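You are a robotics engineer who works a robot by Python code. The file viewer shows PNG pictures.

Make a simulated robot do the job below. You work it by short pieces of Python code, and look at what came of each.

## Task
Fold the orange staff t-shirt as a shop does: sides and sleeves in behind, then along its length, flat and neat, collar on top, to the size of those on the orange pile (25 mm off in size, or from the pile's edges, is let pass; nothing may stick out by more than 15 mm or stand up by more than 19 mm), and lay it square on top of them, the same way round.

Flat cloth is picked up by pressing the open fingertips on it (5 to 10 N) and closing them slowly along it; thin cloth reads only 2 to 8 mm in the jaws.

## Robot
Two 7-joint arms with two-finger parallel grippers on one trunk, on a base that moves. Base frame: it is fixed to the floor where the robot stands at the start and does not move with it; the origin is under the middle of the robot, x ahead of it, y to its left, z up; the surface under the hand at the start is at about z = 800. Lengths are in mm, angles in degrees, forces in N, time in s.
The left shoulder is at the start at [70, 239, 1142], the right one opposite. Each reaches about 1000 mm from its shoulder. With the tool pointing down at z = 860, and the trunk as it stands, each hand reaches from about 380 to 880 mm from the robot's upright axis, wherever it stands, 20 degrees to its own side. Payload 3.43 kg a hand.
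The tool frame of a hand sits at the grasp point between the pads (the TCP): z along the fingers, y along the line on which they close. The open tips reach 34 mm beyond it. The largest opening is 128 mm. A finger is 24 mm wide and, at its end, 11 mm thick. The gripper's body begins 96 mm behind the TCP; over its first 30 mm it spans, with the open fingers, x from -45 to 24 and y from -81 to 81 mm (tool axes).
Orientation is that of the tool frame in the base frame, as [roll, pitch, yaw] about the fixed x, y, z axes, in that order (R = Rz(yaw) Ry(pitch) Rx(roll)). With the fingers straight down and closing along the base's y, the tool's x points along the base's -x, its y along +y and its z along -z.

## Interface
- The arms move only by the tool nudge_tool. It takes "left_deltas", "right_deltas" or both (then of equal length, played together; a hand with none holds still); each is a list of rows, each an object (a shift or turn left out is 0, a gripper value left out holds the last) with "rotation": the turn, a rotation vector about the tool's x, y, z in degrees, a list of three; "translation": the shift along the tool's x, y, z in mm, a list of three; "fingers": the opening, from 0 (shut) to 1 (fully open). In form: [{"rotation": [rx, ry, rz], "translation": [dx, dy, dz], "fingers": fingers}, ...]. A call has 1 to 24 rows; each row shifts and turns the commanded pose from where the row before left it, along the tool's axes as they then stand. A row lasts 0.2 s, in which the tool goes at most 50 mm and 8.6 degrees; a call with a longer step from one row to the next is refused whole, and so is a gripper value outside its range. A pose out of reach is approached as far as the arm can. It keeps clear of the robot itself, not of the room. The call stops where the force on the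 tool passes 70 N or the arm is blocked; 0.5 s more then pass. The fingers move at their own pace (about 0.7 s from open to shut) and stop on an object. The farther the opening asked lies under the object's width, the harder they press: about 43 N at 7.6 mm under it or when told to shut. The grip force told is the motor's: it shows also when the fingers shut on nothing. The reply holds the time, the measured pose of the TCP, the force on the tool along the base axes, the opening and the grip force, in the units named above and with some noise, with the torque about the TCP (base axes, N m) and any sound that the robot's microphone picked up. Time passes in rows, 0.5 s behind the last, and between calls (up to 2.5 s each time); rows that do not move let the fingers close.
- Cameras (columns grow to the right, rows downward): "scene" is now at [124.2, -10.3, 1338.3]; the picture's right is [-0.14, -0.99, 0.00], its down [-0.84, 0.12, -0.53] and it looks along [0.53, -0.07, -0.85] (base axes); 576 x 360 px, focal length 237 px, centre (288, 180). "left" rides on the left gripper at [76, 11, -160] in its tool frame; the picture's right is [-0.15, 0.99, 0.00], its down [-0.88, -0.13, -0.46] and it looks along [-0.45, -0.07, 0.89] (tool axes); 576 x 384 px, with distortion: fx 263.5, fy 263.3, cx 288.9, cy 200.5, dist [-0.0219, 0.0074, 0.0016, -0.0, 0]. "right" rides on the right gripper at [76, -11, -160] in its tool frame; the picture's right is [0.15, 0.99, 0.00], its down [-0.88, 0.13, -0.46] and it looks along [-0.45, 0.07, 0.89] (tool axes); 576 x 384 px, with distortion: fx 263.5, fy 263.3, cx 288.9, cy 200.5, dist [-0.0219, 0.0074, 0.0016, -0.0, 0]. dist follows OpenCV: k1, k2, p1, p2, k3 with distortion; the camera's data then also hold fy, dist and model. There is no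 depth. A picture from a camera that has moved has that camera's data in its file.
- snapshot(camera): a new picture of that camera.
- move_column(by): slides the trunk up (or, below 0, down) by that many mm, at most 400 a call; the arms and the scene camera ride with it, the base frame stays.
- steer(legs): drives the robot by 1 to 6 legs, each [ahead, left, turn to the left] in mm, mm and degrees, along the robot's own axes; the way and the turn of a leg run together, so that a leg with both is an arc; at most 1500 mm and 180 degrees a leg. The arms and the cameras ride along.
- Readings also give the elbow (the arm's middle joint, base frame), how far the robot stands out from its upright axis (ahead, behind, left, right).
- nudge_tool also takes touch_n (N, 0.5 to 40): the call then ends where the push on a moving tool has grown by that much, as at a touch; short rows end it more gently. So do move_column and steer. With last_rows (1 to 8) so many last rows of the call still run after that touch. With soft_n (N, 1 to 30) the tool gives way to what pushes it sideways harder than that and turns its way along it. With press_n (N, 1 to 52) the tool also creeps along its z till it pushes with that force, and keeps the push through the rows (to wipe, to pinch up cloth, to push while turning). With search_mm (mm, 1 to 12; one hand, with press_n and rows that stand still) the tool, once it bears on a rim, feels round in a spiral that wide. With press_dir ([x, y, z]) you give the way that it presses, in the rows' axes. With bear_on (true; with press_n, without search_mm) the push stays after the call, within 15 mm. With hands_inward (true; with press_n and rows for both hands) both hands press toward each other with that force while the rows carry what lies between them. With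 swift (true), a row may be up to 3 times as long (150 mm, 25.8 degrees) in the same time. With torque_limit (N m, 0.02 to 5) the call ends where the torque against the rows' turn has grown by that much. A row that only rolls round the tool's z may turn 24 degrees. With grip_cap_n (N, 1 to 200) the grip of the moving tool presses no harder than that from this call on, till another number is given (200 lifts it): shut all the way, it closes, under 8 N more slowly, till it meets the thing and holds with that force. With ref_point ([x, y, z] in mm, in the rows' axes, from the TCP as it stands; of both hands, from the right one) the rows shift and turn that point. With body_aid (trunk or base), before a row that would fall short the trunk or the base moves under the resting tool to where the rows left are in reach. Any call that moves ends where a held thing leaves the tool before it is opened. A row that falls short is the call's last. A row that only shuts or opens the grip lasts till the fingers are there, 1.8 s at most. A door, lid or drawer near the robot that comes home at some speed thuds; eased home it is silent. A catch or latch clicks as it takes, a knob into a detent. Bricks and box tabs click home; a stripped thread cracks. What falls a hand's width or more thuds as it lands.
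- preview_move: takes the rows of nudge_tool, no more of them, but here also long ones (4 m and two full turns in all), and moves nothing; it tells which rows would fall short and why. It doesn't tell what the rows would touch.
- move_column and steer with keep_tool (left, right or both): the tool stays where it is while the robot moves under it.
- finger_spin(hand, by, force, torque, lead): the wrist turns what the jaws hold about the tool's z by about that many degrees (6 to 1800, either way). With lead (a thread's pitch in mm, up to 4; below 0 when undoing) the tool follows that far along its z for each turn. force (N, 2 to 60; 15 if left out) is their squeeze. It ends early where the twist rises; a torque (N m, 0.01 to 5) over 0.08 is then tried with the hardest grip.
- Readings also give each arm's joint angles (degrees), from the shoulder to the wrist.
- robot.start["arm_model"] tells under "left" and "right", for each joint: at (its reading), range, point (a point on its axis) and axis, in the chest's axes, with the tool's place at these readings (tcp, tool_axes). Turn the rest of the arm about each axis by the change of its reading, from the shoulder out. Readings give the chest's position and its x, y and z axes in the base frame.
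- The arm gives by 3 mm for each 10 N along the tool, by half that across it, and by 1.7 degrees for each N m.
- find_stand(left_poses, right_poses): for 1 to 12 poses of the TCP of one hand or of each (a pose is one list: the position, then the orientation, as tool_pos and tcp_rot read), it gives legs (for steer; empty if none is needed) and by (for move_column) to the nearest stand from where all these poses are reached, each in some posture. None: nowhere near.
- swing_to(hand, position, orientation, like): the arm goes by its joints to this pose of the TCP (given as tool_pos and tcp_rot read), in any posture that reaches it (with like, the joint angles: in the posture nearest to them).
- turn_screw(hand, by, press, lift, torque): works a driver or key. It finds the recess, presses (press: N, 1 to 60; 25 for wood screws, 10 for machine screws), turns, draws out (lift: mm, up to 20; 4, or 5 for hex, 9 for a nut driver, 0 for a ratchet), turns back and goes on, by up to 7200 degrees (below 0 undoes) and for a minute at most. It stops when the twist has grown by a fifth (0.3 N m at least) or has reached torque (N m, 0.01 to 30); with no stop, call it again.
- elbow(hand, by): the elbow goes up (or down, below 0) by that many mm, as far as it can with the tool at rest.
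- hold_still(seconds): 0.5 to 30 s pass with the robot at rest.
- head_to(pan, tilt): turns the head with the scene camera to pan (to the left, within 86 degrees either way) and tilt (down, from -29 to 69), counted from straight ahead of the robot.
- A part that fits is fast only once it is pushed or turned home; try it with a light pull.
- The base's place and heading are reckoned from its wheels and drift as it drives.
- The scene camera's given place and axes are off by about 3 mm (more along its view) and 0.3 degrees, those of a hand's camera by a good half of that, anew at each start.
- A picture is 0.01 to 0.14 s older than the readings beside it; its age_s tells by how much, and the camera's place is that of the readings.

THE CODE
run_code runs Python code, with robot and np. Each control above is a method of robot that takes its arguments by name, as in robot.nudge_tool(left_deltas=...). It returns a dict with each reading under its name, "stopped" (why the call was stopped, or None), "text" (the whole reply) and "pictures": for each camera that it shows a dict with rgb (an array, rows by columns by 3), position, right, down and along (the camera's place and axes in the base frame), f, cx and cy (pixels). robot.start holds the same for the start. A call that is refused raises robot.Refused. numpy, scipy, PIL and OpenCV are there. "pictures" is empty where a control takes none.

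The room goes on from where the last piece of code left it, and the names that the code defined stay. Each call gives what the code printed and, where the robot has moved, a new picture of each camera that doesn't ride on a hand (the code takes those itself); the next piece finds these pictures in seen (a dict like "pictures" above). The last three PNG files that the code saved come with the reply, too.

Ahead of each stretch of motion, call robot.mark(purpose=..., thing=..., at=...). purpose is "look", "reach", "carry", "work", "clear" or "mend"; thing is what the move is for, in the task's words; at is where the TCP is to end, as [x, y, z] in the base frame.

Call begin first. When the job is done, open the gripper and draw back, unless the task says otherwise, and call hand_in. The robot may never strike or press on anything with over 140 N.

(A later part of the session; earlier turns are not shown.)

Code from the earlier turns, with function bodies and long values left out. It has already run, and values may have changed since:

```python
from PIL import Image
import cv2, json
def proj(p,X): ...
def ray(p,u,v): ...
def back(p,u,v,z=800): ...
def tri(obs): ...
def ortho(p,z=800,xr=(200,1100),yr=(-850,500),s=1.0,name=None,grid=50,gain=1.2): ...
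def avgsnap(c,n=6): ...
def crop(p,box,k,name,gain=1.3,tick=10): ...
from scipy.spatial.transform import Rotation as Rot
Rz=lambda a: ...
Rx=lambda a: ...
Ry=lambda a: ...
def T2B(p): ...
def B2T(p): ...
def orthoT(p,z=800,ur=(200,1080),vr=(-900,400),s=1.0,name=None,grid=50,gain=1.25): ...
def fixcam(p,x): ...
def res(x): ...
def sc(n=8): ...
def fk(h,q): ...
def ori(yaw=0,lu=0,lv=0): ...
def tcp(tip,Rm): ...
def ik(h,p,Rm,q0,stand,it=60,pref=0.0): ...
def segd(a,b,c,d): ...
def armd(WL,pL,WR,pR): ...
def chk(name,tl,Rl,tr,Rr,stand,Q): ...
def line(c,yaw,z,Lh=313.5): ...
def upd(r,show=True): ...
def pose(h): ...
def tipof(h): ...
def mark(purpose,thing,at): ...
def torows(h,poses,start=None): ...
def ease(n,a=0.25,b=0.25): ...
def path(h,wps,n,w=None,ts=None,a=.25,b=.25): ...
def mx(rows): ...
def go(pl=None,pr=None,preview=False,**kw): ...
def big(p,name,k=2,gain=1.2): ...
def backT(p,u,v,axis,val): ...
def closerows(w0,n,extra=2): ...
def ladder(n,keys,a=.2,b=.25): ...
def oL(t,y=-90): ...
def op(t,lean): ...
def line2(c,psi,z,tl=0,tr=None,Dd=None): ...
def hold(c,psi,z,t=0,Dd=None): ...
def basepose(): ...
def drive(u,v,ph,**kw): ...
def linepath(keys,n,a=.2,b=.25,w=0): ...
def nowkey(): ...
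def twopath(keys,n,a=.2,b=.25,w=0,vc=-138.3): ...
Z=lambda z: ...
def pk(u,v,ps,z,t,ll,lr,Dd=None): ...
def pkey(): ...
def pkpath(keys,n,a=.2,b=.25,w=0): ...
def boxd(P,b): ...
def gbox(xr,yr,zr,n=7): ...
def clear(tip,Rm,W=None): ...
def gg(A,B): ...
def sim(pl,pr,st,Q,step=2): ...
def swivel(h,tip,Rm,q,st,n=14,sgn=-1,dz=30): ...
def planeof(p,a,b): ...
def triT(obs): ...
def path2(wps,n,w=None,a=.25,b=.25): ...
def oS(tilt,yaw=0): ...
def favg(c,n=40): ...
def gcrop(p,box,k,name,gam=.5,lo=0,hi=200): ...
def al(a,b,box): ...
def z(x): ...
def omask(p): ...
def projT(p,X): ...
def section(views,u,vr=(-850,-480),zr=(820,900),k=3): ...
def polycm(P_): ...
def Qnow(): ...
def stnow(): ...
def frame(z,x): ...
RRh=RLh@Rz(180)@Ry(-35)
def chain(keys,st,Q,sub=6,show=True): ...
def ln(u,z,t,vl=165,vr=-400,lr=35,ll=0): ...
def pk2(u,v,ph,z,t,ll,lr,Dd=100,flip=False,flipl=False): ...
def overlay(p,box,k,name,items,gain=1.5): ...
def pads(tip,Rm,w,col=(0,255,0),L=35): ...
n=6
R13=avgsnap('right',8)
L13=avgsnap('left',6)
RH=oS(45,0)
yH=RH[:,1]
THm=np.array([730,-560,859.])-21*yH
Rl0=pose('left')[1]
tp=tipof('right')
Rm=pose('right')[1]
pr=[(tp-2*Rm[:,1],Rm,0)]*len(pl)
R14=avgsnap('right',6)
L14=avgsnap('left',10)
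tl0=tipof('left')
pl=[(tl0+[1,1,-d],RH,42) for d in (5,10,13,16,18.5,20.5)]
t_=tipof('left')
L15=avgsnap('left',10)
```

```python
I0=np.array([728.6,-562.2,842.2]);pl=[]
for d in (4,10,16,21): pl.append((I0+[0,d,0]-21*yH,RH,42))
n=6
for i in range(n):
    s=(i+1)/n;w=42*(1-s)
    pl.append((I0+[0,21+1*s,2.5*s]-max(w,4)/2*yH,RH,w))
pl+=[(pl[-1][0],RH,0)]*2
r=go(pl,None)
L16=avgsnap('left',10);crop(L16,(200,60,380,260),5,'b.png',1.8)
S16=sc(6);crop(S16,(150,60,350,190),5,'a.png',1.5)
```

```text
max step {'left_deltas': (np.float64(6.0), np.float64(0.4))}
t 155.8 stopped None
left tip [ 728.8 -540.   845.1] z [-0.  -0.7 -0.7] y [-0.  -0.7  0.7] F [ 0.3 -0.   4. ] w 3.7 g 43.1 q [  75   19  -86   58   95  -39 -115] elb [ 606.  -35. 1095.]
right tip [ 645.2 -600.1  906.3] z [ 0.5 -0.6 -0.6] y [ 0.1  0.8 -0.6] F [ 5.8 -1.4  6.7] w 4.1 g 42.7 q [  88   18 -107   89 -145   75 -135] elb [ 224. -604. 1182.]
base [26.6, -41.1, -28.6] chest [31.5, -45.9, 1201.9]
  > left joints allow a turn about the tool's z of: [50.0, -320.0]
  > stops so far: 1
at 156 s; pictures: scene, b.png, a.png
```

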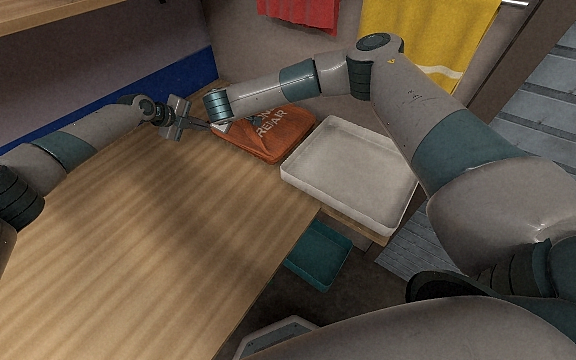

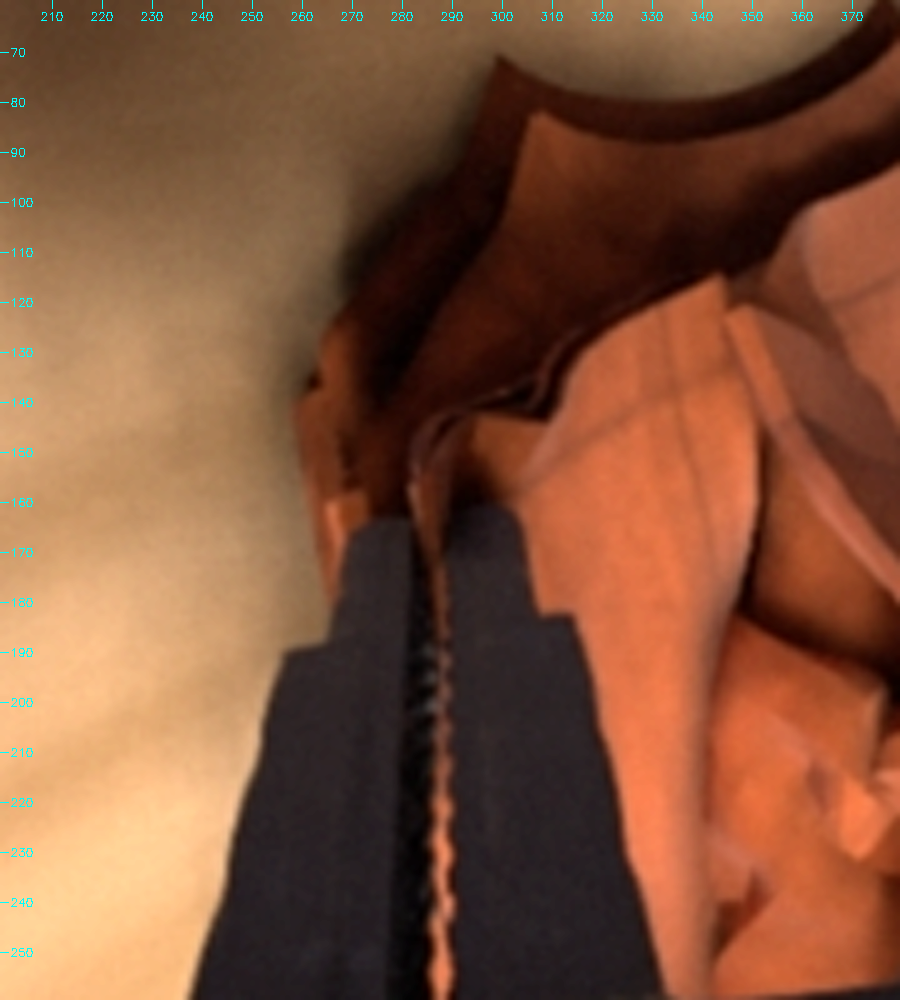

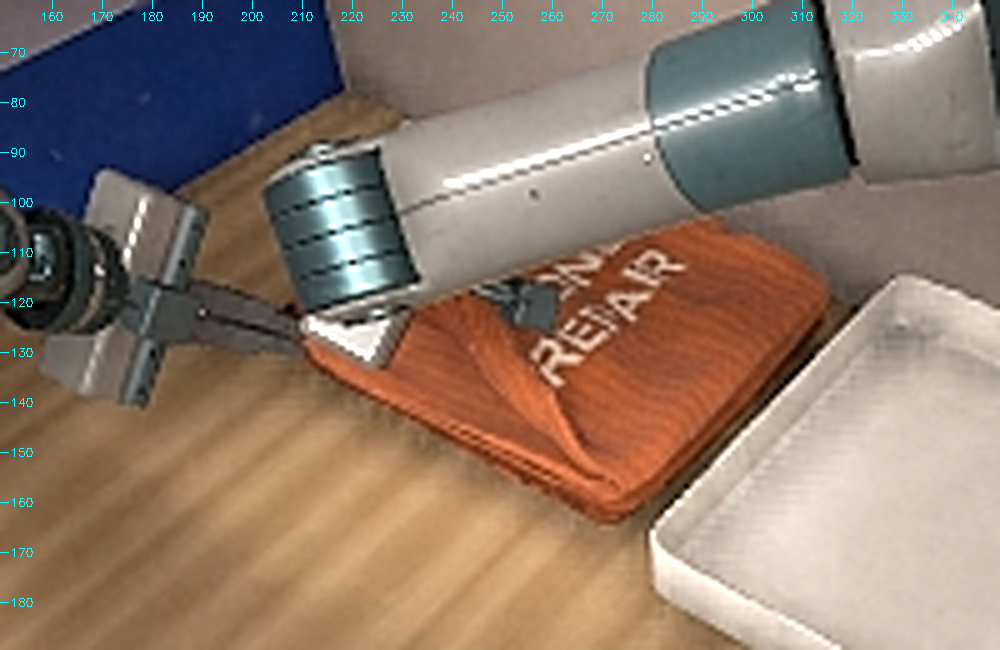

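```python
def keypath(h,keys,ts,n,w=0,a=.2,b=.25):
    return path(h,keys,n,w,ts=np.array([0]+list(ts)),a=a,b=b)
PH=-35.1;u0,v0,_=basepose()
def pre(p): return np.r_[np.array([u0,v0])+(Rz(PH)@[p[0]-30,p[1]+120,0])[:2],p[2]]
L4=pre((480,160,1385));R4=pre((480,-342,1385));print(L4,R4)
KL=[((690,-440,905),oS(48,15)),((615,-230,1090),Rz(45)@oS(25,0)),((570,-110,1320),Rz(-25)@op(8,0)),(L4,Rz(PH)@op(5,0))]
KR=[((620,-600,985),Rz(-12)@RRh),((560,-600,1150),Rz(35)@op(20,25)),((480,-570,1345),Rz(-5)@op(12,15)),(R4,Rz(PH)@op(5,12))]
ts=[.17,.45,.75,1]
n=34
pl=keypath('left',KL,ts,n);pr=keypath('right',KR,ts,n)
print([int(np.linalg.norm(a[0]-b[0])) for a,b in zip(pl,pr)])
Qe=sim(pl,pr,stnow(),Qnow(),3)
print(mx(torows('left',pl)),mx(torows('right',pr)))
```

```text
[ 550.9  -73.5 1385. ] [ 262.3 -484.2 1385. ]
[122, 126, 132, 141, 153, 168, 186, 206, 228, 252, 278, 304, 329, 353, 373, 391, 406, 421, 433, 443, 452, 460, 465, 470, 473, 475, 478, 481, 485, 489, 493, 496, 499, 502]
2 [ 640 -600  923] L [  75   23  -87   66   87  -37 -102] 0 [ 617   -5 1097] {} R [  94   15 -115   88 -139   73 -129] 0 [ 238 -590 1223] {} gg 46
5 [ 628 -600  962] L [ 76  32 -88  87  65 -38 -71] 0 [ 634   60 1112] {} R [  99   14 -116   89 -132   78 -125] 0 [ 243 -580 1259] {} gg 26
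8 [ 609 -600 1017] L [ 78  39 -84 105  55 -55 -49] 0 [ 641  114 1134] {} R [ 104   17 -110   90 -121   80 -119] 0 [ 219 -595 1292] {} gg 66
11 [ 587 -600 1079] L [ 87  44 -82 118  64 -75 -35] 0 [ 645  148 1190] {'grip-shelf': 36, 'fore-shelf': 26, 'elbow-shelf': 9, 'upper-shelf': 12} R [ 106   25 -100   91 -108   78 -109] 0 [ 169 -627 1312] {} gg 146
14 [ 562 -600 1144] L [100  46 -82 123  81 -88 -24] 0 [ 639  166 1266] {'grip-shelf': 32, 'fore-shelf': 5, 'elbow-shelf': -11, 'upper-shelf': -8} R [108  33 -92  91 -97  76 -97] 0 [ 115 -655 1319] {} gg 233
17 [ 539 -596 1219] L [116  48 -86 119  99 -94 -21] 0 [ 615  193 1342] {'elbow-shelf': 39, 'upper-shelf': 42} R [116  30 -92  86 -89  85 -87] 0 [ 117 -633 1373] {} gg 249
20 [ 514 -585 1298] L [ 132   47  -92  110  115 -100  -21] 0 [ 578  214 1413] {} R [126  25 -97  76 -80  94 -80] 0 [ 124 -589 1438] {} gg 257
23 [ 477 -569 1347] L [ 142   44 -100  101  125 -106  -22] 0 [ 544  220 1460] {} R [ 134   20 -104   70  -70  100  -72] 0 [ 118 -550 1487] {} gg 266
26 [ 406 -541 1370] L [ 148   44 -103   97  129 -109  -29] 0 [ 524  231 1479] {} R [ 143   22 -111   76  -60  104  -59] 0 [  72 -534 1523] {} gg 277
29 [ 323 -508 1383] L [ 150   43 -104   94  132 -111  -34] 0 [ 513  235 1489] {} R [ 151   26 -113   86  -51  107  -45] 0 [  12 -530 1545] {} gg 295
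32 [ 271 -488 1385] L [ 151   43 -105   93  133 -112  -37] 0 [ 509  236 1492] {} R [ 155   30 -113   93  -47  110  -36] 0 [ -23 -532 1548] {} gg 309
(np.float64(39.0), np.float64(4.7)) (np.float64(31.4), np.float64(8.9))
at 156 s; pictures: none, as the robot has not moved
```

```python
KL=[((715,-450,895),oS(48,5)),((640,-270,965),Rz(35)@oS(30,0)),((540,-70,1000),Rz(-8)@op(10,5))]
KR=[((632,-602,955),Rz(-6)@RRh),((595,-590,1030),Rz(48)@op(22,27)),((540,-525,1060),Rz(0)@op(15,18))]
ts=[.22,.58,1]
n=21
pl=keypath('left',KL,ts,n,a=.2,b=.2);pr=keypath('right',KR,ts,n,a=.2,b=.2)
print([int(np.linalg.norm(a[0]-b[0])) for a,b in zip(pl,pr)])
Qe=sim(pl,pr,stnow(),Qnow(),2)
print(mx(torows('left',pl)),mx(torows('right',pr)))
st0=np.array(stnow());st1_=np.array([30,-120,0,1201.7]);Q=Qe
for s in (.25,.5,.75,1):
    Q=chain([('b%.2f'%s,pl[-1][:2],pr[-1][:2])],st0+(st1_-st0)*s,Q)
```

```text
[123, 129, 140, 156, 174, 194, 215, 238, 261, 284, 308, 330, 352, 372, 390, 407, 423, 438, 448, 455, 458]
1 [ 643 -601  916] L [  74   21  -85   62   92  -39 -111] 0 [ 613  -16 1094] {} R [  93   16 -113   88 -140   72 -131] 0 [ 234 -594 1212] {} gg 58
3 [ 638 -602  937] L [ 75  28 -86  74  85 -37 -99] 0 [ 629   37 1105] {} R [  96   15 -116   89 -137   74 -128] 0 [ 238 -589 1237] {} gg 56
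5 [ 630 -602  962] L [ 77  36 -87  88  75 -39 -83] 0 [ 638   91 1121] {} R [  99   16 -114   89 -131   75 -125] 0 [ 230 -593 1257] {} gg 59
7 [ 619 -600  988] L [ 80  41 -86 101  65 -51 -61] 0 [ 642  127 1143] {} R [  99   22 -106   90 -120   71 -120] 0 [ 196 -621 1263] {} gg 107
9 [ 607 -595 1013] L [ 82  45 -85 113  62 -64 -46] 0 [ 643  153 1163] {'elbow-shelf': 32, 'upper-shelf': 35} R [  98   29  -98   90 -110   67 -114] 0 [ 158 -647 1257] {} gg 158
11 [ 595 -590 1030] L [ 86  47 -85 121  64 -76 -33] 0 [ 642  170 1183] {'fore-shelf': 33, 'elbow-shelf': 16, 'upper-shelf': 19} R [  96   35  -91   92 -102   62 -106] 0 [ 119 -669 1240] {'elbow-yellow': 36, 'upper-yellow': 39} gg 217
13 [ 581 -580 1042] L [ 88  50 -85 128  69 -83 -18] 0 [ 639  194 1199] {'fore-shelf': 23, 'elbow-shelf': 6, 'upper-shelf': 9} R [  98   33  -92   94 -105   69  -90] 0 [ 132 -661 1258] {'elbow-yellow': 44} gg 233
15 [ 567 -564 1052] L [ 92  54 -86 134  76 -87  -5] 0 [ 633  221 1217] {'fore-shelf': 18, 'elbow-shelf': 1, 'upper-shelf': 4} R [ 101   30  -94   96 -105   77  -75] 0 [ 149 -648 1278] {} gg 239
17 [ 552 -543 1058] L [ 97  58 -87 138  84 -90   8] 0 [ 623  251 1235] {'fore-shelf': 32, 'elbow-shelf': 15, 'upper-shelf': 18} R [ 104   26  -96   96 -102   83  -60] 0 [ 169 -631 1299] {} gg 249
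19 [ 542 -528 1060] L [100  61 -90 141  89 -90  15] 0 [ 613  273 1246] {'elbow-shelf': 34, 'upper-shelf': 37} R [106  23 -98  96 -99  86 -52] 0 [ 181 -618 1315] {} gg 260
(np.float64(32.8), np.float64(6.5)) (np.float64(16.2), np.float64(10.7))
b0.25 err 0 L [103  53 -94 137  90 -86  12] [ 585  286 1266] {} R [ 111   33 -103  105  -96   87  -42] [ 208 -649 1331] {} gg 263
b0.50 err 0 L [104  44 -95 133  90 -83   8] [ 554  293 1278] {} R [ 114   43 -106  114  -96   89  -36] [ 235 -680 1333] {'elbow-yellow': 39, 'upper-yellow': 42} gg 263
b0.75 err 0 L [103  36 -95 128  90 -81   2] [ 519  297 1285] {} R [ 118   53 -108  122  -96   93  -30] [ 263 -706 1326] {'fore-yellow': 30, 'elbow-yellow': 13, 'upper-yellow': 16, 'fore-rail': 39, 'elbow-rail': 22, 'upper-rail': 25} gg 263
b1.00 err 0 L [103  29 -95 123  91 -79  -4] [ 482  297 1289] {} R [ 122   63 -110  129  -95   98  -26] [ 293 -728 1309] {'elbow-red': 40, 'upper-red': 43, 'fore-yellow': 2, 'elbow-yellow': -14, 'upper-yellow': -11, 'fore-rail': 12, 'elbow-rail': -4, 'upper-rail': -1} gg 263
at 156 s; pictures: none, as the robot has not moved
```

```python
KL=[((718,-450,880),oS(50,5)),((665,-250,905),Rz(35)@oS(36,0)),((590,50,905),Rz(-12)@op(12,15))]
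KR=[((632,-602,950),Rz(-6)@RRh),((605,-565,1000),Rz(48)@op(22,30)),((560,-420,1000),Rz(5)@op(15,22))]
ts=[.2,.54,1]
n=24
pl=keypath('left',KL,ts,n,a=.2,b=.2);pr=keypath('right',KR,ts,n,a=.2,b=.2)
print([int(np.linalg.norm(a[0]-b[0])) for a,b in zip(pl,pr)])
Qe=sim(pl,pr,stnow(),Qnow(),2)
print(mx(torows('left',pl)),mx(torows('right',pr)))
st0=np.array(stnow());st1_=np.array([30,-110,0,1201.7]);Q=Qe
for s in (.25,.5,.75,1):
    Q=chain([('b%.2f'%s,pl[-1][:2],pr[-1][:2])],st0+(st1_-st0)*s,Q)
```

```text
[123, 129, 139, 153, 171, 191, 212, 233, 254, 275, 296, 317, 338, 357, 375, 393, 409, 424, 438, 452, 463, 471, 477, 480]
1 [ 643 -601  915] L [  74   21  -84   61   93  -39 -112] 0 [ 611  -18 1091] {} R [  93   16 -114   88 -141   72 -131] 0 [ 234 -595 1211] {} gg 58
3 [ 638 -602  932] L [  74   27  -85   72   86  -36 -103] 0 [ 625   29 1095] {} R [  96   15 -116   89 -137   73 -128] 0 [ 237 -590 1234] {} gg 55
5 [ 631 -602  951] L [ 73  35 -85  84  77 -34 -90] 0 [ 634   88 1099] {} R [  98   15 -116   89 -133   75 -126] 0 [ 237 -587 1252] {} gg 62
7 [ 624 -597  970] L [ 74  41 -85  97  62 -42 -67] 0 [ 636  131 1111] {} R [  99   20 -108   90 -125   71 -120] 0 [ 208 -612 1256] {} gg 103
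9 [ 617 -586  988] L [ 73  46 -83 109  54 -53 -51] 0 [ 634  169 1116] {} R [  97   26 -101   91 -118   68 -112] 0 [ 177 -636 1250] {} gg 152
11 [ 608 -571  999] L [ 73  51 -82 119  50 -64 -39] 0 [ 629  202 1122] {} R [  95   31  -95   94 -113   63 -103] 0 [ 146 -657 1233] {} gg 204
13 [ 600 -555 1000] L [ 73  56 -81 126  52 -70 -31] 0 [ 620  242 1129] {} R [  94   31  -93   97 -113   64  -90] 0 [ 141 -659 1227] {} gg 245
15 [ 591 -531 1000] L [ 72  63 -80 132  57 -71 -25] 0 [ 602  293 1139] {} R [  95   28  -94   99 -115   71  -77] 0 [ 163 -646 1236] {} gg 258
17 [ 582 -501 1000] L [ 71  72 -78 136  62 -71 -20] 0 [ 574  346 1154] {} R [  97   24  -95  101 -114   78  -64] 0 [ 189 -628 1249] {} gg 272
19 [ 572 -466 1000] L [ 69  81 -78 139  69 -69 -18] 0 [ 535  401 1175] {} R [  99   18  -97  101 -111   83  -52] 0 [ 219 -602 1266] {} gg 288
21 [ 564 -435 1000] L [ 68  89 -77 139  74 -66 -19] 0 [ 495  440 1194] {} R [ 102   14  -99  100 -107   86  -42] 0 [ 242 -576 1284] {} gg 305
23 [ 560 -420 1000] L [ 67  93 -77 139  77 -65 -19] 0 [ 475  456 1205] {} R [ 104   11 -102  100 -104   86  -38] 0 [ 252 -561 1298] {} gg 312
(np.float64(32.7), np.float64(4.8)) (np.float64(19.5), np.float64(9.8))
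b0.25 err 0 L [ 69  81 -75 135  78 -70 -22] [ 464  456 1174] {} R [ 107   20 -106  108 -102   86  -30] [ 285 -586 1316] {} gg 312
b0.50 err 0 L [ 71  70 -75 130  79 -73 -26] [ 447  451 1152] {} R [ 109   29 -109  116 -101   88  -23] [ 321 -608 1324] {} gg 312
b0.75 err 0 L [ 74  59 -77 125  80 -75 -30] [ 425  443 1140] {} R [ 112   38 -111  123 -101   90  -17] [ 357 -626 1326] {} gg 312
b1.00 err 0 L [ 76  49 -79 119  81 -76 -35] [ 400  431 1136] {} R [ 114   47 -113  130 -100   94  -11] [ 393 -640 1320] {} gg 312
at 156 s; pictures: none, as the robot has not moved
```

```python
KR=[((632,-602,950),Rz(-16)@RRh),((605,-565,1000),Rz(52)@op(22,30)),((560,-420,1000),Rz(5)@op(15,22))]
pl=keypath('left',KL,ts,n,a=.2,b=.2);pr=keypath('right',KR,ts,n,a=.2,b=.2)
print(min(gg(a,b) for a,b in zip(pl,pr)))
r=go(pl,pr,preview=True)
if 'every row' in r['text']:
    mark('mend','orange staff t-shirt: back to the table for a refold',tcp(*pr[-1][:2]))
    r=go(pl,pr)
    S17=sc(6);big(S17,'a.png',2,1.4)
    big(avgsnap('left',4),'b.png',1.5,1.4);big(avgsnap('right',4),'c.png',1.5,1.4)
```

```text
36
max step {'left_deltas': (np.float64(32.7), np.float64(4.8)), 'right_deltas': (np.float64(19.6), np.float64(9.2))}
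every row is in reach
max step {'left_deltas': (np.float64(32.7), np.float64(4.8)), 'right_deltas': (np.float64(19.6), np.float64(9.2))}
Traceback (most recent call last):
  File "code100", line 7, in <module>
    r=go(pl,pr)
  File "code9", line 48, in go
    return upd(robot.nudge_tool(**a,**kw))
               ~~~~~~~~~~~~~~~~^^^^^^^^^^
Refused: row 7 steps farther than a row can; nothing moved
at 156 s; pictures: scene
```

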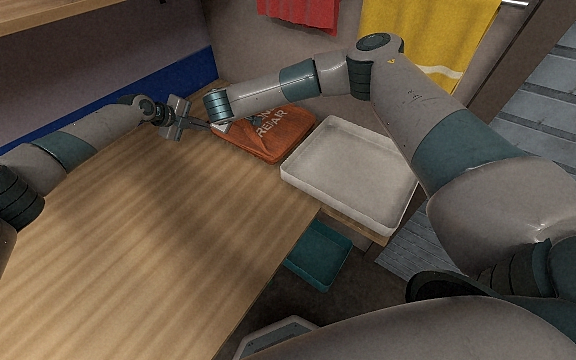

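```python
KR=[((632,-602,950),Rz(-12)@RRh),((605,-565,1000),Rz(58)@op(22,30)),((560,-420,1000),Rz(5)@op(15,22))]
Rs=Rot.from_matrix([pose('right')[1]]+[k[1] for k in KR]);print(np.degrees((Rs[:-1].inv()*Rs[1:]).magnitude()))
ts=[.19,.56,1]
pl=keypath('left',KL,ts,24,a=.18,b=.18);pr=keypath('right',KR,ts,24,a=.18,b=.18)
print(min(gg(a,b) for a,b in zip(pl,pr)),mx(torows('right',pr)))
if mx(torows('right',pr))[1]<8.5:
    r=go(pl,pr)
    S17=sc(6);big(S17,'a.png',2,1.4)
    big(avgsnap('left',4),'b.png',1.5,1.4);big(avgsnap('right',4),'c.png',1.5,1.4)
```

```text
[12.2 63.8 51.4]
46 (np.float64(20.4), np.float64(8.2))
max step {'left_deltas': (np.float64(34.2), np.float64(5.0)), 'right_deltas': (np.float64(20.4), np.float64(8.2))}
t 161.1 stopped None
left tip [588.3  51.2 905. ] z [ 0.1 -0.3 -0.9] y [ 1.  -0.2  0.2] F [-1.7 -2.5 -1.8] w 3.7 g 43.0 q [ 74  93 -83 140  77 -66 -19] elb [ 469.  457. 1203.]
right tip [ 560.6 -419.8  999.1] z [ 0.3 -0.3 -0.9] y [1.  0.1 0.3] F [ 2.  -2.5  0.4] w 4.1 g 42.7 q [  91   12  -85  100 -114  101  -42] elb [ 257. -574. 1214.]
base [26.5, -41.1, -28.6] chest [30.8, -43.1, 1200.7]
  > left joints allow a turn about the tool's z of: [150.0, -190.0]
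  > right joints allow a turn about the tool's z of: [220.0, -130.0]
  > stops so far: 1
at 162 s; pictures: scene, a.png, b.png, c.png
```

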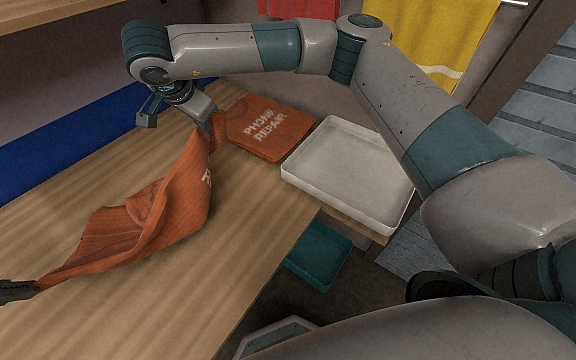

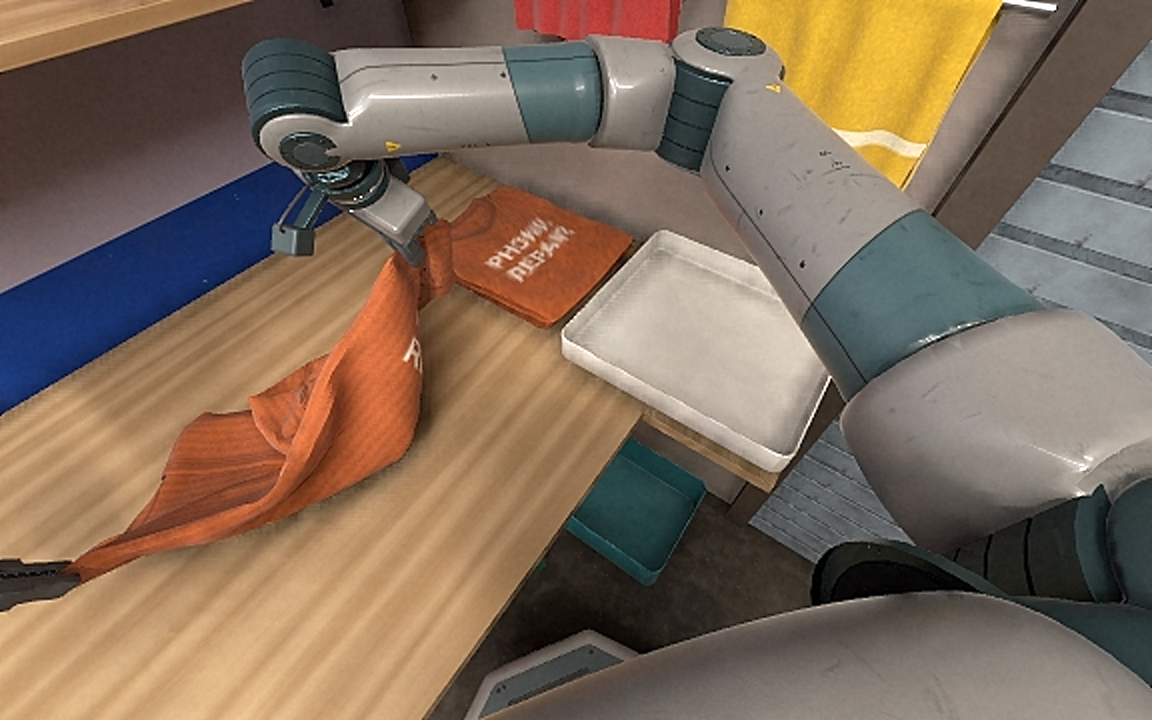

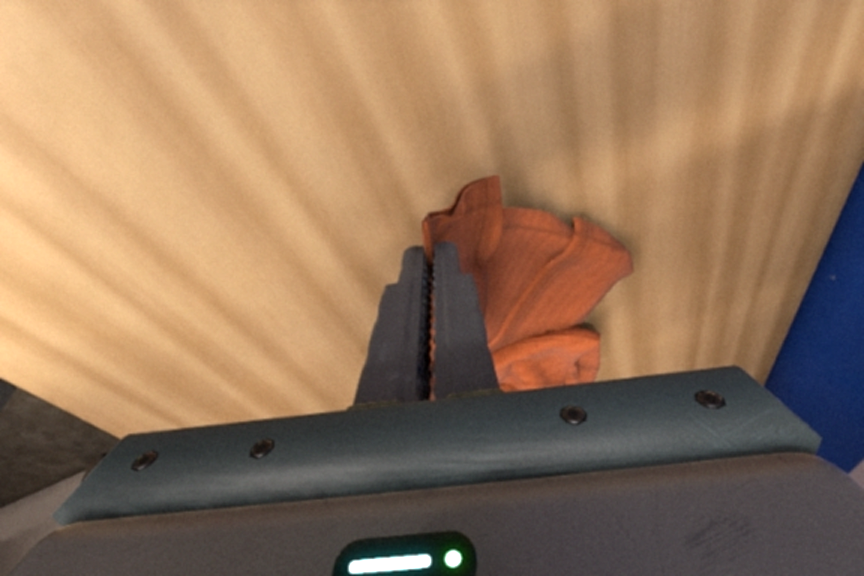

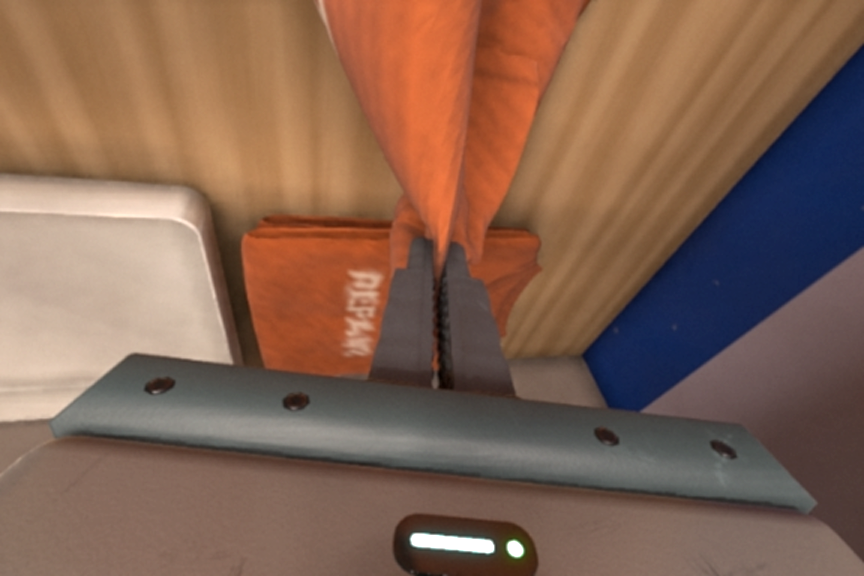

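```python
mark('mend','orange staff t-shirt: face the table to lay it out',pose('right')[0])
r=drive(30,-110,0,keep_tool='both')
print(basepose())
S18=sc(6);big(S18,'a.png',2,1.4)
```

```text
t 167.1 stopped None
left tip [588.4  51.1 904.8] z [ 0.1 -0.3 -0.9] y [ 1.  -0.2  0.2] F [-0.2 -1.4 -0.8] w 3.7 g 42.8 q [ 81  50 -85 120  82 -72 -33] elb [ 397.  434. 1159.]
right tip [ 560.5 -419.7  999.2] z [ 0.3 -0.3 -0.9] y [1.  0.1 0.3] F [ 2.9 -1.1 -0.6] w 4.1 g 42.9 q [  90   49  -82  131 -105  114  -15] elb [ 407. -652. 1204.]
base [39.1, -106.5, 6.4] chest [47.2, -107.3, 1201.2]
  > stops so far: 1
(np.float64(26.792517290672507), np.float64(-110.24164828788172), -0.09999999999999964)
at 167 s; pictures: scene, a.png
```

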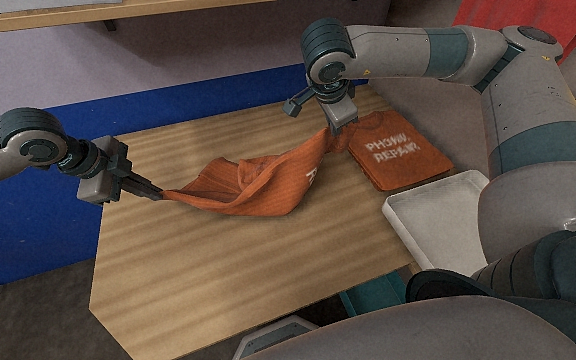

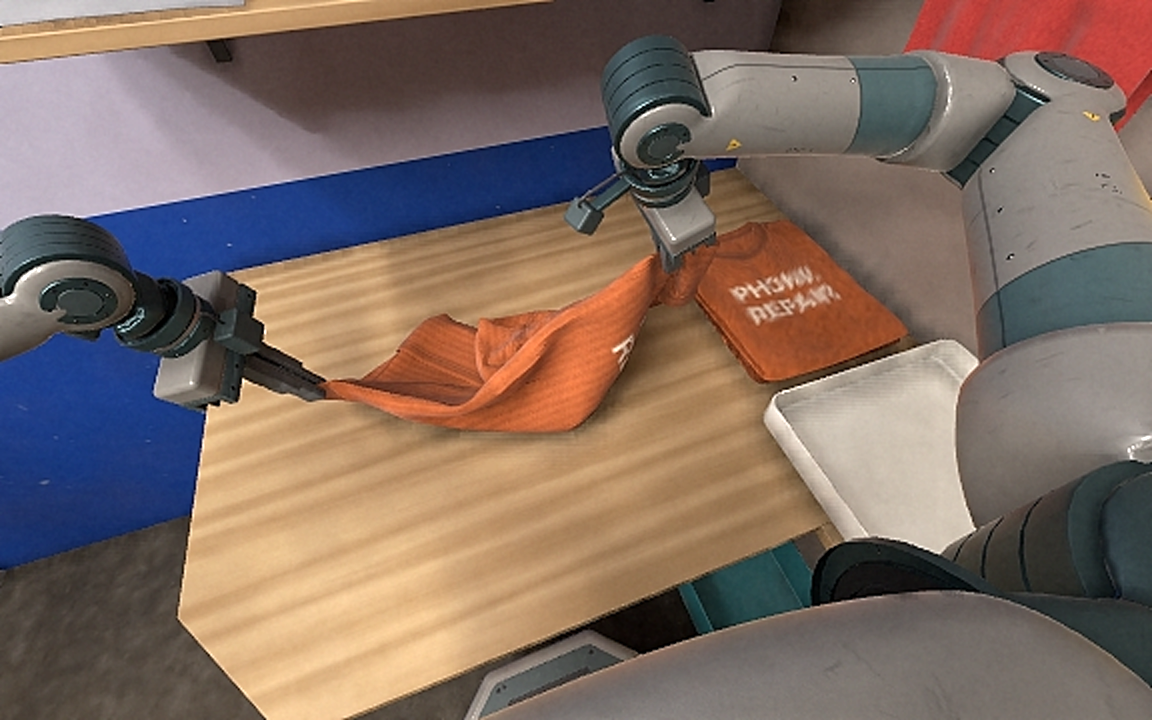

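```python
KL=[((530,120,1110),op(8,3)),((450,162,1345),op(0,0))]
KR=[((520,-385,1160),op(10,16)),((450,-355,1345),op(0,12))]
n=16
pl=keypath('left',KL,[.47,1],n);pr=keypath('right',KR,[.47,1],n)
print([int(np.linalg.norm(a[0]-b[0])) for a,b in zip(pl,pr)])
Qe=sim(pl,pr,stnow(),Qnow(),3)
r=go(pl,pr,preview=True)
```

```text
[482, 485, 490, 495, 499, 503, 506, 508, 510, 512, 514, 515, 516, 517, 517, 517]
2 [ 551 -409 1046] L [ 88  51 -84 122  88 -79 -28] 0 [ 393  442 1198] {} R [ 112   47 -101  128  -93  101  -13] 0 [ 390 -643 1314] {} gg 313
5 [ 531 -392 1123] L [103  52 -85 124  99 -90 -20] 0 [ 380  446 1271] {} R [ 127   45 -106  124  -78   99  -15] 0 [ 362 -629 1391] {} gg 315
8 [ 507 -378 1200] L [119  51 -89 119 113 -97 -20] 0 [ 353  443 1347] {} R [ 137   42 -108  118  -65  100  -20] 0 [ 331 -615 1445] {} gg 317
11 [ 478 -365 1278] L [ 135   50  -95  111  126 -104  -25] 0 [ 314  434 1413] {} R [ 146   39 -109  110  -53  105  -26] 0 [ 301 -595 1489] {} gg 324
14 [ 453 -356 1338] L [ 146   46 -101  102  135 -111  -30] 0 [ 281  417 1463] {} R [ 152   36 -110  102  -45  110  -30] 0 [ 276 -576 1519] {} gg 326
max step {'left_deltas': (np.float64(35.5), np.float64(2.9)), 'right_deltas': (np.float64(28.3), np.float64(1.5))}
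every row is in reach
at 167 s; pictures: scene
```

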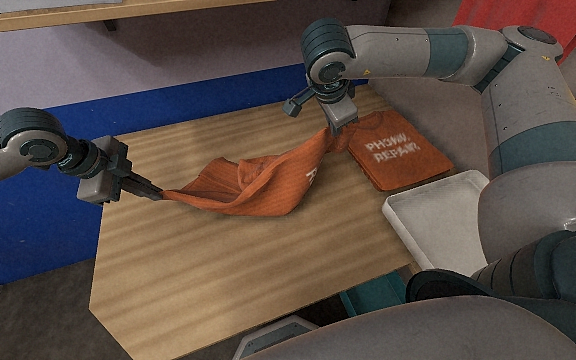

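```python
mark('mend','orange staff t-shirt: hang it from its side fold',tcp(*pr[-1][:2]))
r=go(pl,pr)
r=upd(robot.head_to(pan=0,tilt=50),False)
S19=sc(6);big(S19,'a.png',2,1.4)
big(avgsnap('left',4),'b.png',1.5,1.4);big(avgsnap('right',4),'c.png',1.5,1.4)
```

```text
max step {'left_deltas': (np.float64(35.5), np.float64(2.9)), 'right_deltas': (np.float64(28.3), np.float64(1.5))}
t 171.2 stopped None
left tip [ 449.4  162.2 1345. ] z [ 0.  0. -1.] y [ 1. -0. -0.] F [-0.1 -2.2 -0.5] w 3.7 g 43.1 q [ 146   46  -98  101  136 -113  -28] elb [ 283.  415. 1462.]
right tip [ 449.3 -355.3 1345.2] z [ 0.  -0.2 -1. ] y [1. 0. 0.] F [ 3.7 -1.3 -1.8] w 4.1 g 43.1 q [ 151   37 -106  102  -45  113  -28] elb [ 285. -582. 1513.]
base [39.1, -106.5, 6.4] chest [45.4, -107.5, 1200.7]
  > left joints allow a turn about the tool's z of: [140.0, -220.0]
  > right joints allow a turn about the tool's z of: [210.0, -140.0]
  > stops so far: 1
at 173 s; pictures: scene, a.png, b.png, c.png
```

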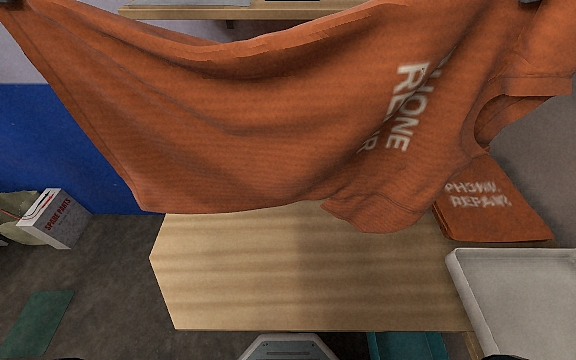

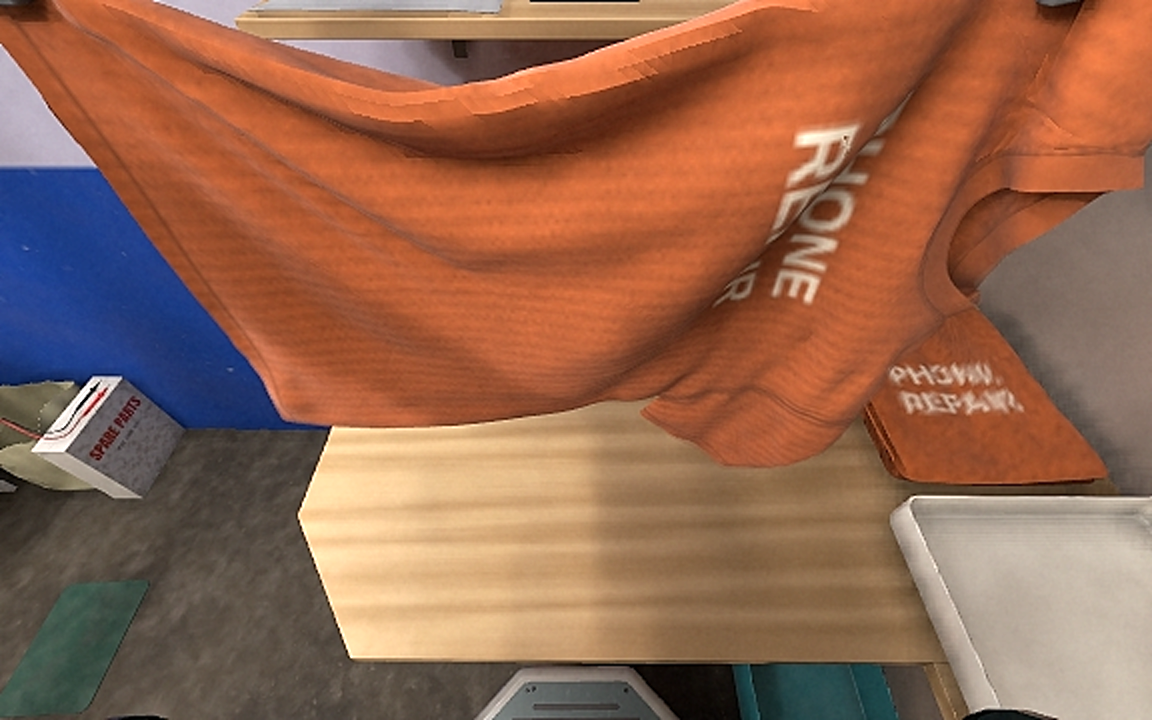

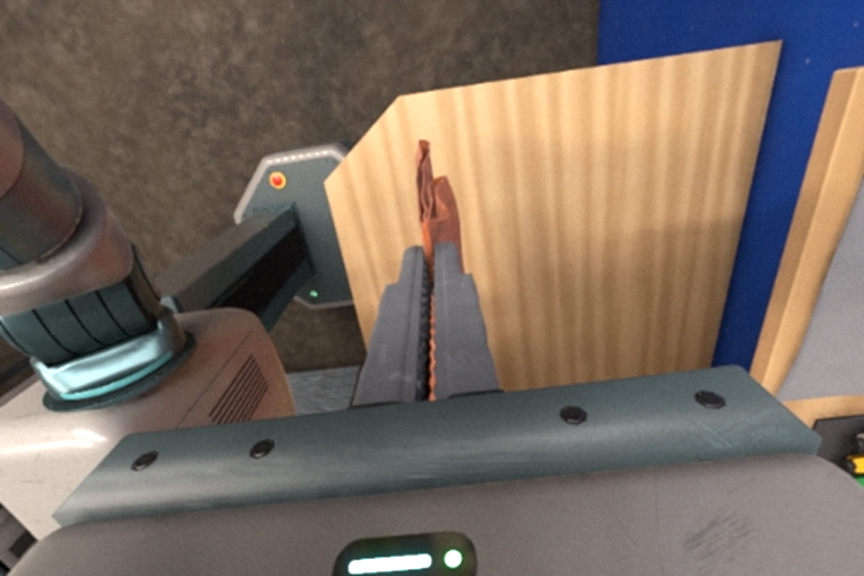

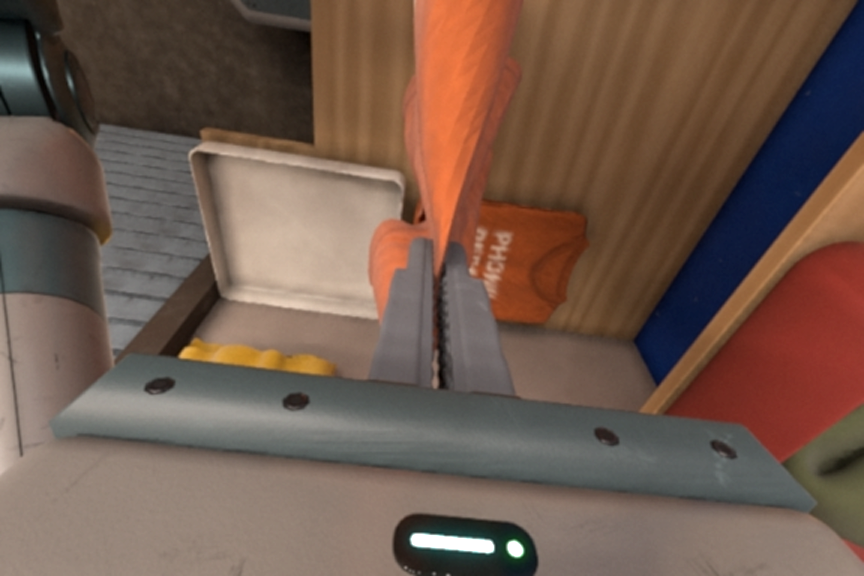

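```python
def orthoV(p,u,vr,zr,s,name,gain=1.4,grid=50):
    V,Z=np.meshgrid(np.arange(vr[1],vr[0],-1/s),np.arange(zr[1],zr[0],-1/s));X=np.stack([np.full_like(V,u),V,Z],-1)
    uv=projT(p,X).astype(np.float32);im=np.clip(cv2.remap(p['rgb'],uv[...,0],uv[...,1],cv2.INTER_CUBIC)*gain,0,255).astype(np.uint8)
    ov=im.copy()
    for v in range(-1000,1000,grid):
        c=int((vr[1]-v)*s)
        if 0<=c<im.shape[1]: cv2.line(ov,(c,0),(c,im.shape[0]),(0,255,255),1);cv2.putText(im,str(v),(c+2,12),0,.4,(255,255,0),1)
    for z in range(500,1700,grid):
        c=int((zr[1]-z)*s)
        if 0<=c<im.shape[0]: cv2.line(ov,(0,c),(im.shape[1],c),(0,255,255),1);cv2.putText(im,str(z),(2,c-2),0,.4,(255,255,0),1)
    Image.fromarray(cv2.addWeighted(im,.75,ov,.25,0)).save(name)
orthoV(S19,449,(-540,230),(780,1380),1.4,'a.png')
print(B2T(S19['position']))
```

```text
[ 160.8 -115.6 1407.5]
at 173 s; pictures: a.png
```

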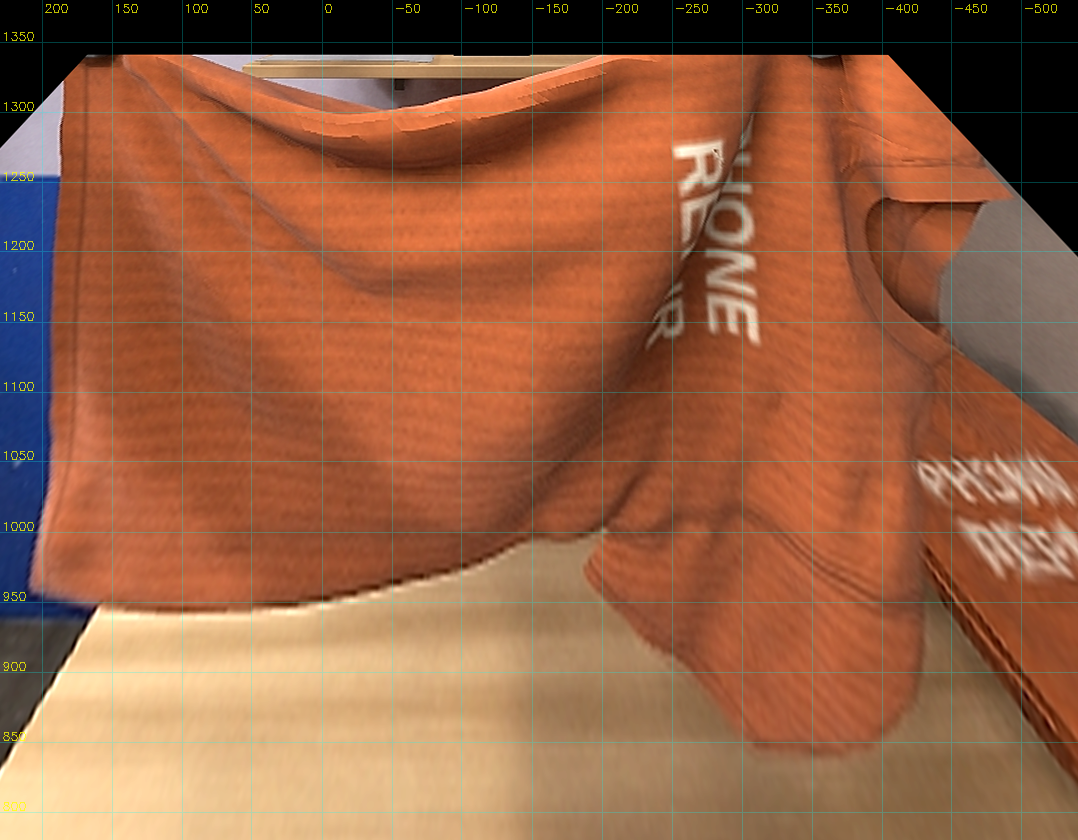

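```python
VL,VR=176,-361
def lk(u,z,t,vl=None,vr=None,lr=12,ll=0): return ln(u,z,t,VL if vl is None else vl,VR if vr is None else vr,lr,ll)
def lpath(keys,n,w=0,a=.2,b=.25):
    "keys: list of ((tipL,RL),(tipR,RR)) after the present pose"
    C=np.array([(tipof('left')+tipof('right'))/2]+[(k[0][0]+k[1][0])/2 for k in keys]);d=np.linalg.norm(np.diff(C,axis=0),axis=1)+1e-3;ts=np.r_[0,np.cumsum(d)]/d.sum()
    return path('left',[k[0] for k in keys],n,w,ts=ts,a=a,b=b),path('right',[k[1] for k in keys],n,w,ts=ts,a=a,b=b)
for t in (-10,-20,-28):
    print(t)
    chain([('now',(tipof('left'),pose('left')[1]),(tipof('right'),pose('right')[1])),('a',*lk(320,1335,t/2)),('b',*lk(220,1320,t)),('c',*lk(220,1240,t)),('d',*lk(400,1090,-15))],stnow(),Qnow())
```

```text
-10
now err 0 L [ 148   45 -103  100  136 -111  -31] [ 273  413 1473] {} R [ 153   36 -111  101  -44  111  -31] [ 271 -574 1523] {} gg 327
a err 0 L [ 153   53  -96  115  150 -114  -17] [ 228  454 1450] {} R [ 156   42 -101  116  -30  113  -16] [ 237 -614 1510] {} gg 346
b err 14 L [ 150   57  -82  124  164 -113   -1] [ 224  472 1428] {} R [152  45 -85 125 -15 113   1] [ 247 -630 1490] {} gg 346
c err 8 L [ 143   62  -81  137  161 -106   -1] [ 232  492 1389] {} R [142  47 -80 138 -19 104   7] [ 287 -639 1455] {} gg 346
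d err 0 L [ 120   58 -101  128  126  -98  -20] [ 318  477 1324] {} R [ 123   45 -105  128  -54   98  -12] [ 375 -629 1371] {} gg 346
-20
now err 0 L [ 148   45 -103  100  136 -111  -31] [ 273  413 1473] {} R [ 153   36 -111  101  -44  111  -31] [ 271 -574 1523] {} gg 327
a err 4 L [ 151   53  -97  113  153 -115  -17] [ 239  450 1450] {} R [ 156   41 -104  114  -27  114  -18] [ 243 -609 1511] {} gg 346
b err 46 L [ 150   57  -90  122  164 -114   -4] [ 229  470 1429] {} R [149  45 -90 124 -11 113  -2] [ 262 -629 1483] {} gg 346
c err 38 L [ 141   61  -87  134  163 -106   -3] [ 243  489 1386] {} R [139  47 -85 135 -17 104   3] [ 301 -640 1443] {} gg 346
d err 0 L [ 121   58 -102  128  126  -97  -21] [ 317  477 1327] {} R [ 123   45 -106  128  -54   97  -13] [ 373 -628 1375] {} gg 346
-28
now err 0 L [ 148   45 -103  100  136 -111  -31] [ 273  413 1473] {} R [ 153   36 -111  101  -44  111  -31] [ 271 -574 1523] {} gg 327
a err 10 L [ 151   52 -100  111  155 -115  -18] [ 242  446 1453] {} R [ 154   41 -104  112  -26  115  -19] [ 254 -606 1508] {} gg 346
b err 72 L [ 151   56  -97  121  164 -114   -7] [ 231  467 1431] {} R [145  45 -90 123  -8 114  -2] [ 283 -627 1471] {} gg 346
c err 63 L [ 140   61  -93  133  164 -107   -6] [ 251  487 1385] {} R [136  47 -88 134 -14 105   1] [ 316 -639 1430] {} gg 346
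d err 0 L [ 122   58 -103  128  126  -97  -21] [ 316  476 1330] {} R [ 124   45 -106  128  -54   97  -13] [ 372 -628 1377] {} gg 346
at 173 s; pictures: none, as the robot has not moved
```

```python
keysA=[lk(330,1340,3),lk(228,1325,5),lk(222,1262,4),lk(232,1225,2)]
pl,pr=lpath(keysA,13,a=.25,b=.25)
Qe=sim(pl,pr,stnow(),Qnow(),2)
r=go(pl,pr,preview=True)
```

```text
1 [ 422 -357 1345] L [ 149   48 -101  105  138 -112  -28] 0 [ 260  426 1466] {} R [ 154   38 -108  105  -43  111  -27] 0 [ 260 -587 1520] {} gg 333
3 [ 363 -360 1342] L [ 153   52  -97  112  142 -112  -21] 0 [ 230  449 1457] {} R [ 157   41 -103  113  -38  111  -20] 0 [ 234 -608 1516] {} gg 344
5 [ 298 -361 1338] L [ 155   56  -90  120  149 -113  -13] 0 [ 209  464 1446] {} R [159  44 -95 121 -31 112 -10] 0 [ 218 -624 1509] {} gg 346
7 [ 234 -361 1329] L [ 156   58  -80  126  158 -113   -3] 0 [ 197  474 1438] {} R [158  45 -83 127 -22 112   1] 0 [ 214 -631 1503] {} gg 346
9 [ 223 -361 1282] L [ 151   60  -75  134  159 -108    1] 0 [ 206  486 1416] {} R [152  46 -77 135 -21 107   8] 0 [ 239 -636 1488] {} gg 346
11 [ 228 -361 1234] L [ 146   63  -75  141  156 -104    2] 0 [ 217  495 1392] {} R [145  46 -75 142 -23 102  11] 0 [ 268 -638 1469] {} gg 346
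max step {'left_deltas': (np.float64(37.9), np.float64(1.0)), 'right_deltas': (np.float64(37.9), np.float64(1.0))}
every row is in reach
at 173 s; pictures: scene
```

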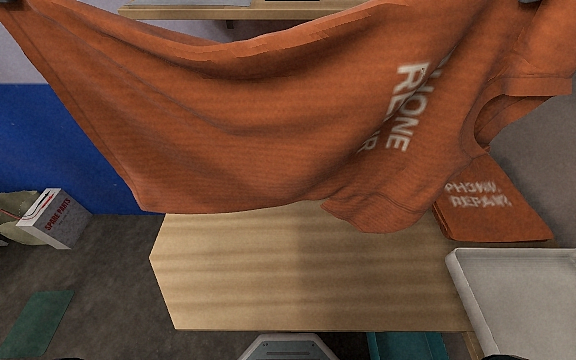

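```python
mark('mend','orange staff t-shirt: lay it out face up, first side folded under',tcp(*lk(690,812,-20)[1]))
r=go(pl,pr)
big(avgsnap('left',4),'b.png',1.5,1.4);big(avgsnap('right',4),'c.png',1.5,1.4)
```

```text
max step {'left_deltas': (np.float64(37.9), np.float64(1.0)), 'right_deltas': (np.float64(37.9), np.float64(1.0))}
t 176.8 stopped None
left tip [ 231.8  174.7 1224.7] z [ 0. -0. -1.] y [1. 0. 0.] F [-1.1 -2.7 -1.1] w 3.7 g 42.6 q [ 150   64  -80  142  156 -102   -1] elb [ 205.  498. 1392.]
right tip [ 231.8 -360.5 1225.4] z [ 0.  -0.2 -1. ] y [ 1. -0.  0.] F [ 3.8 -0.6 -1.5] w 4.1 g 42.8 q [151  46 -82 143 -24  99   8] elb [ 250. -640. 1482.]
base [39.0, -106.5, 6.4] chest [44.1, -107.6, 1201.2]
  > left joints allow a turn about the tool's z of: [170.0, -180.0]
  > right joints allow a turn about the tool's z of: [180.0, -120.0]
  > stops so far: 1
at 179 s; pictures: scene, b.png, c.png
```

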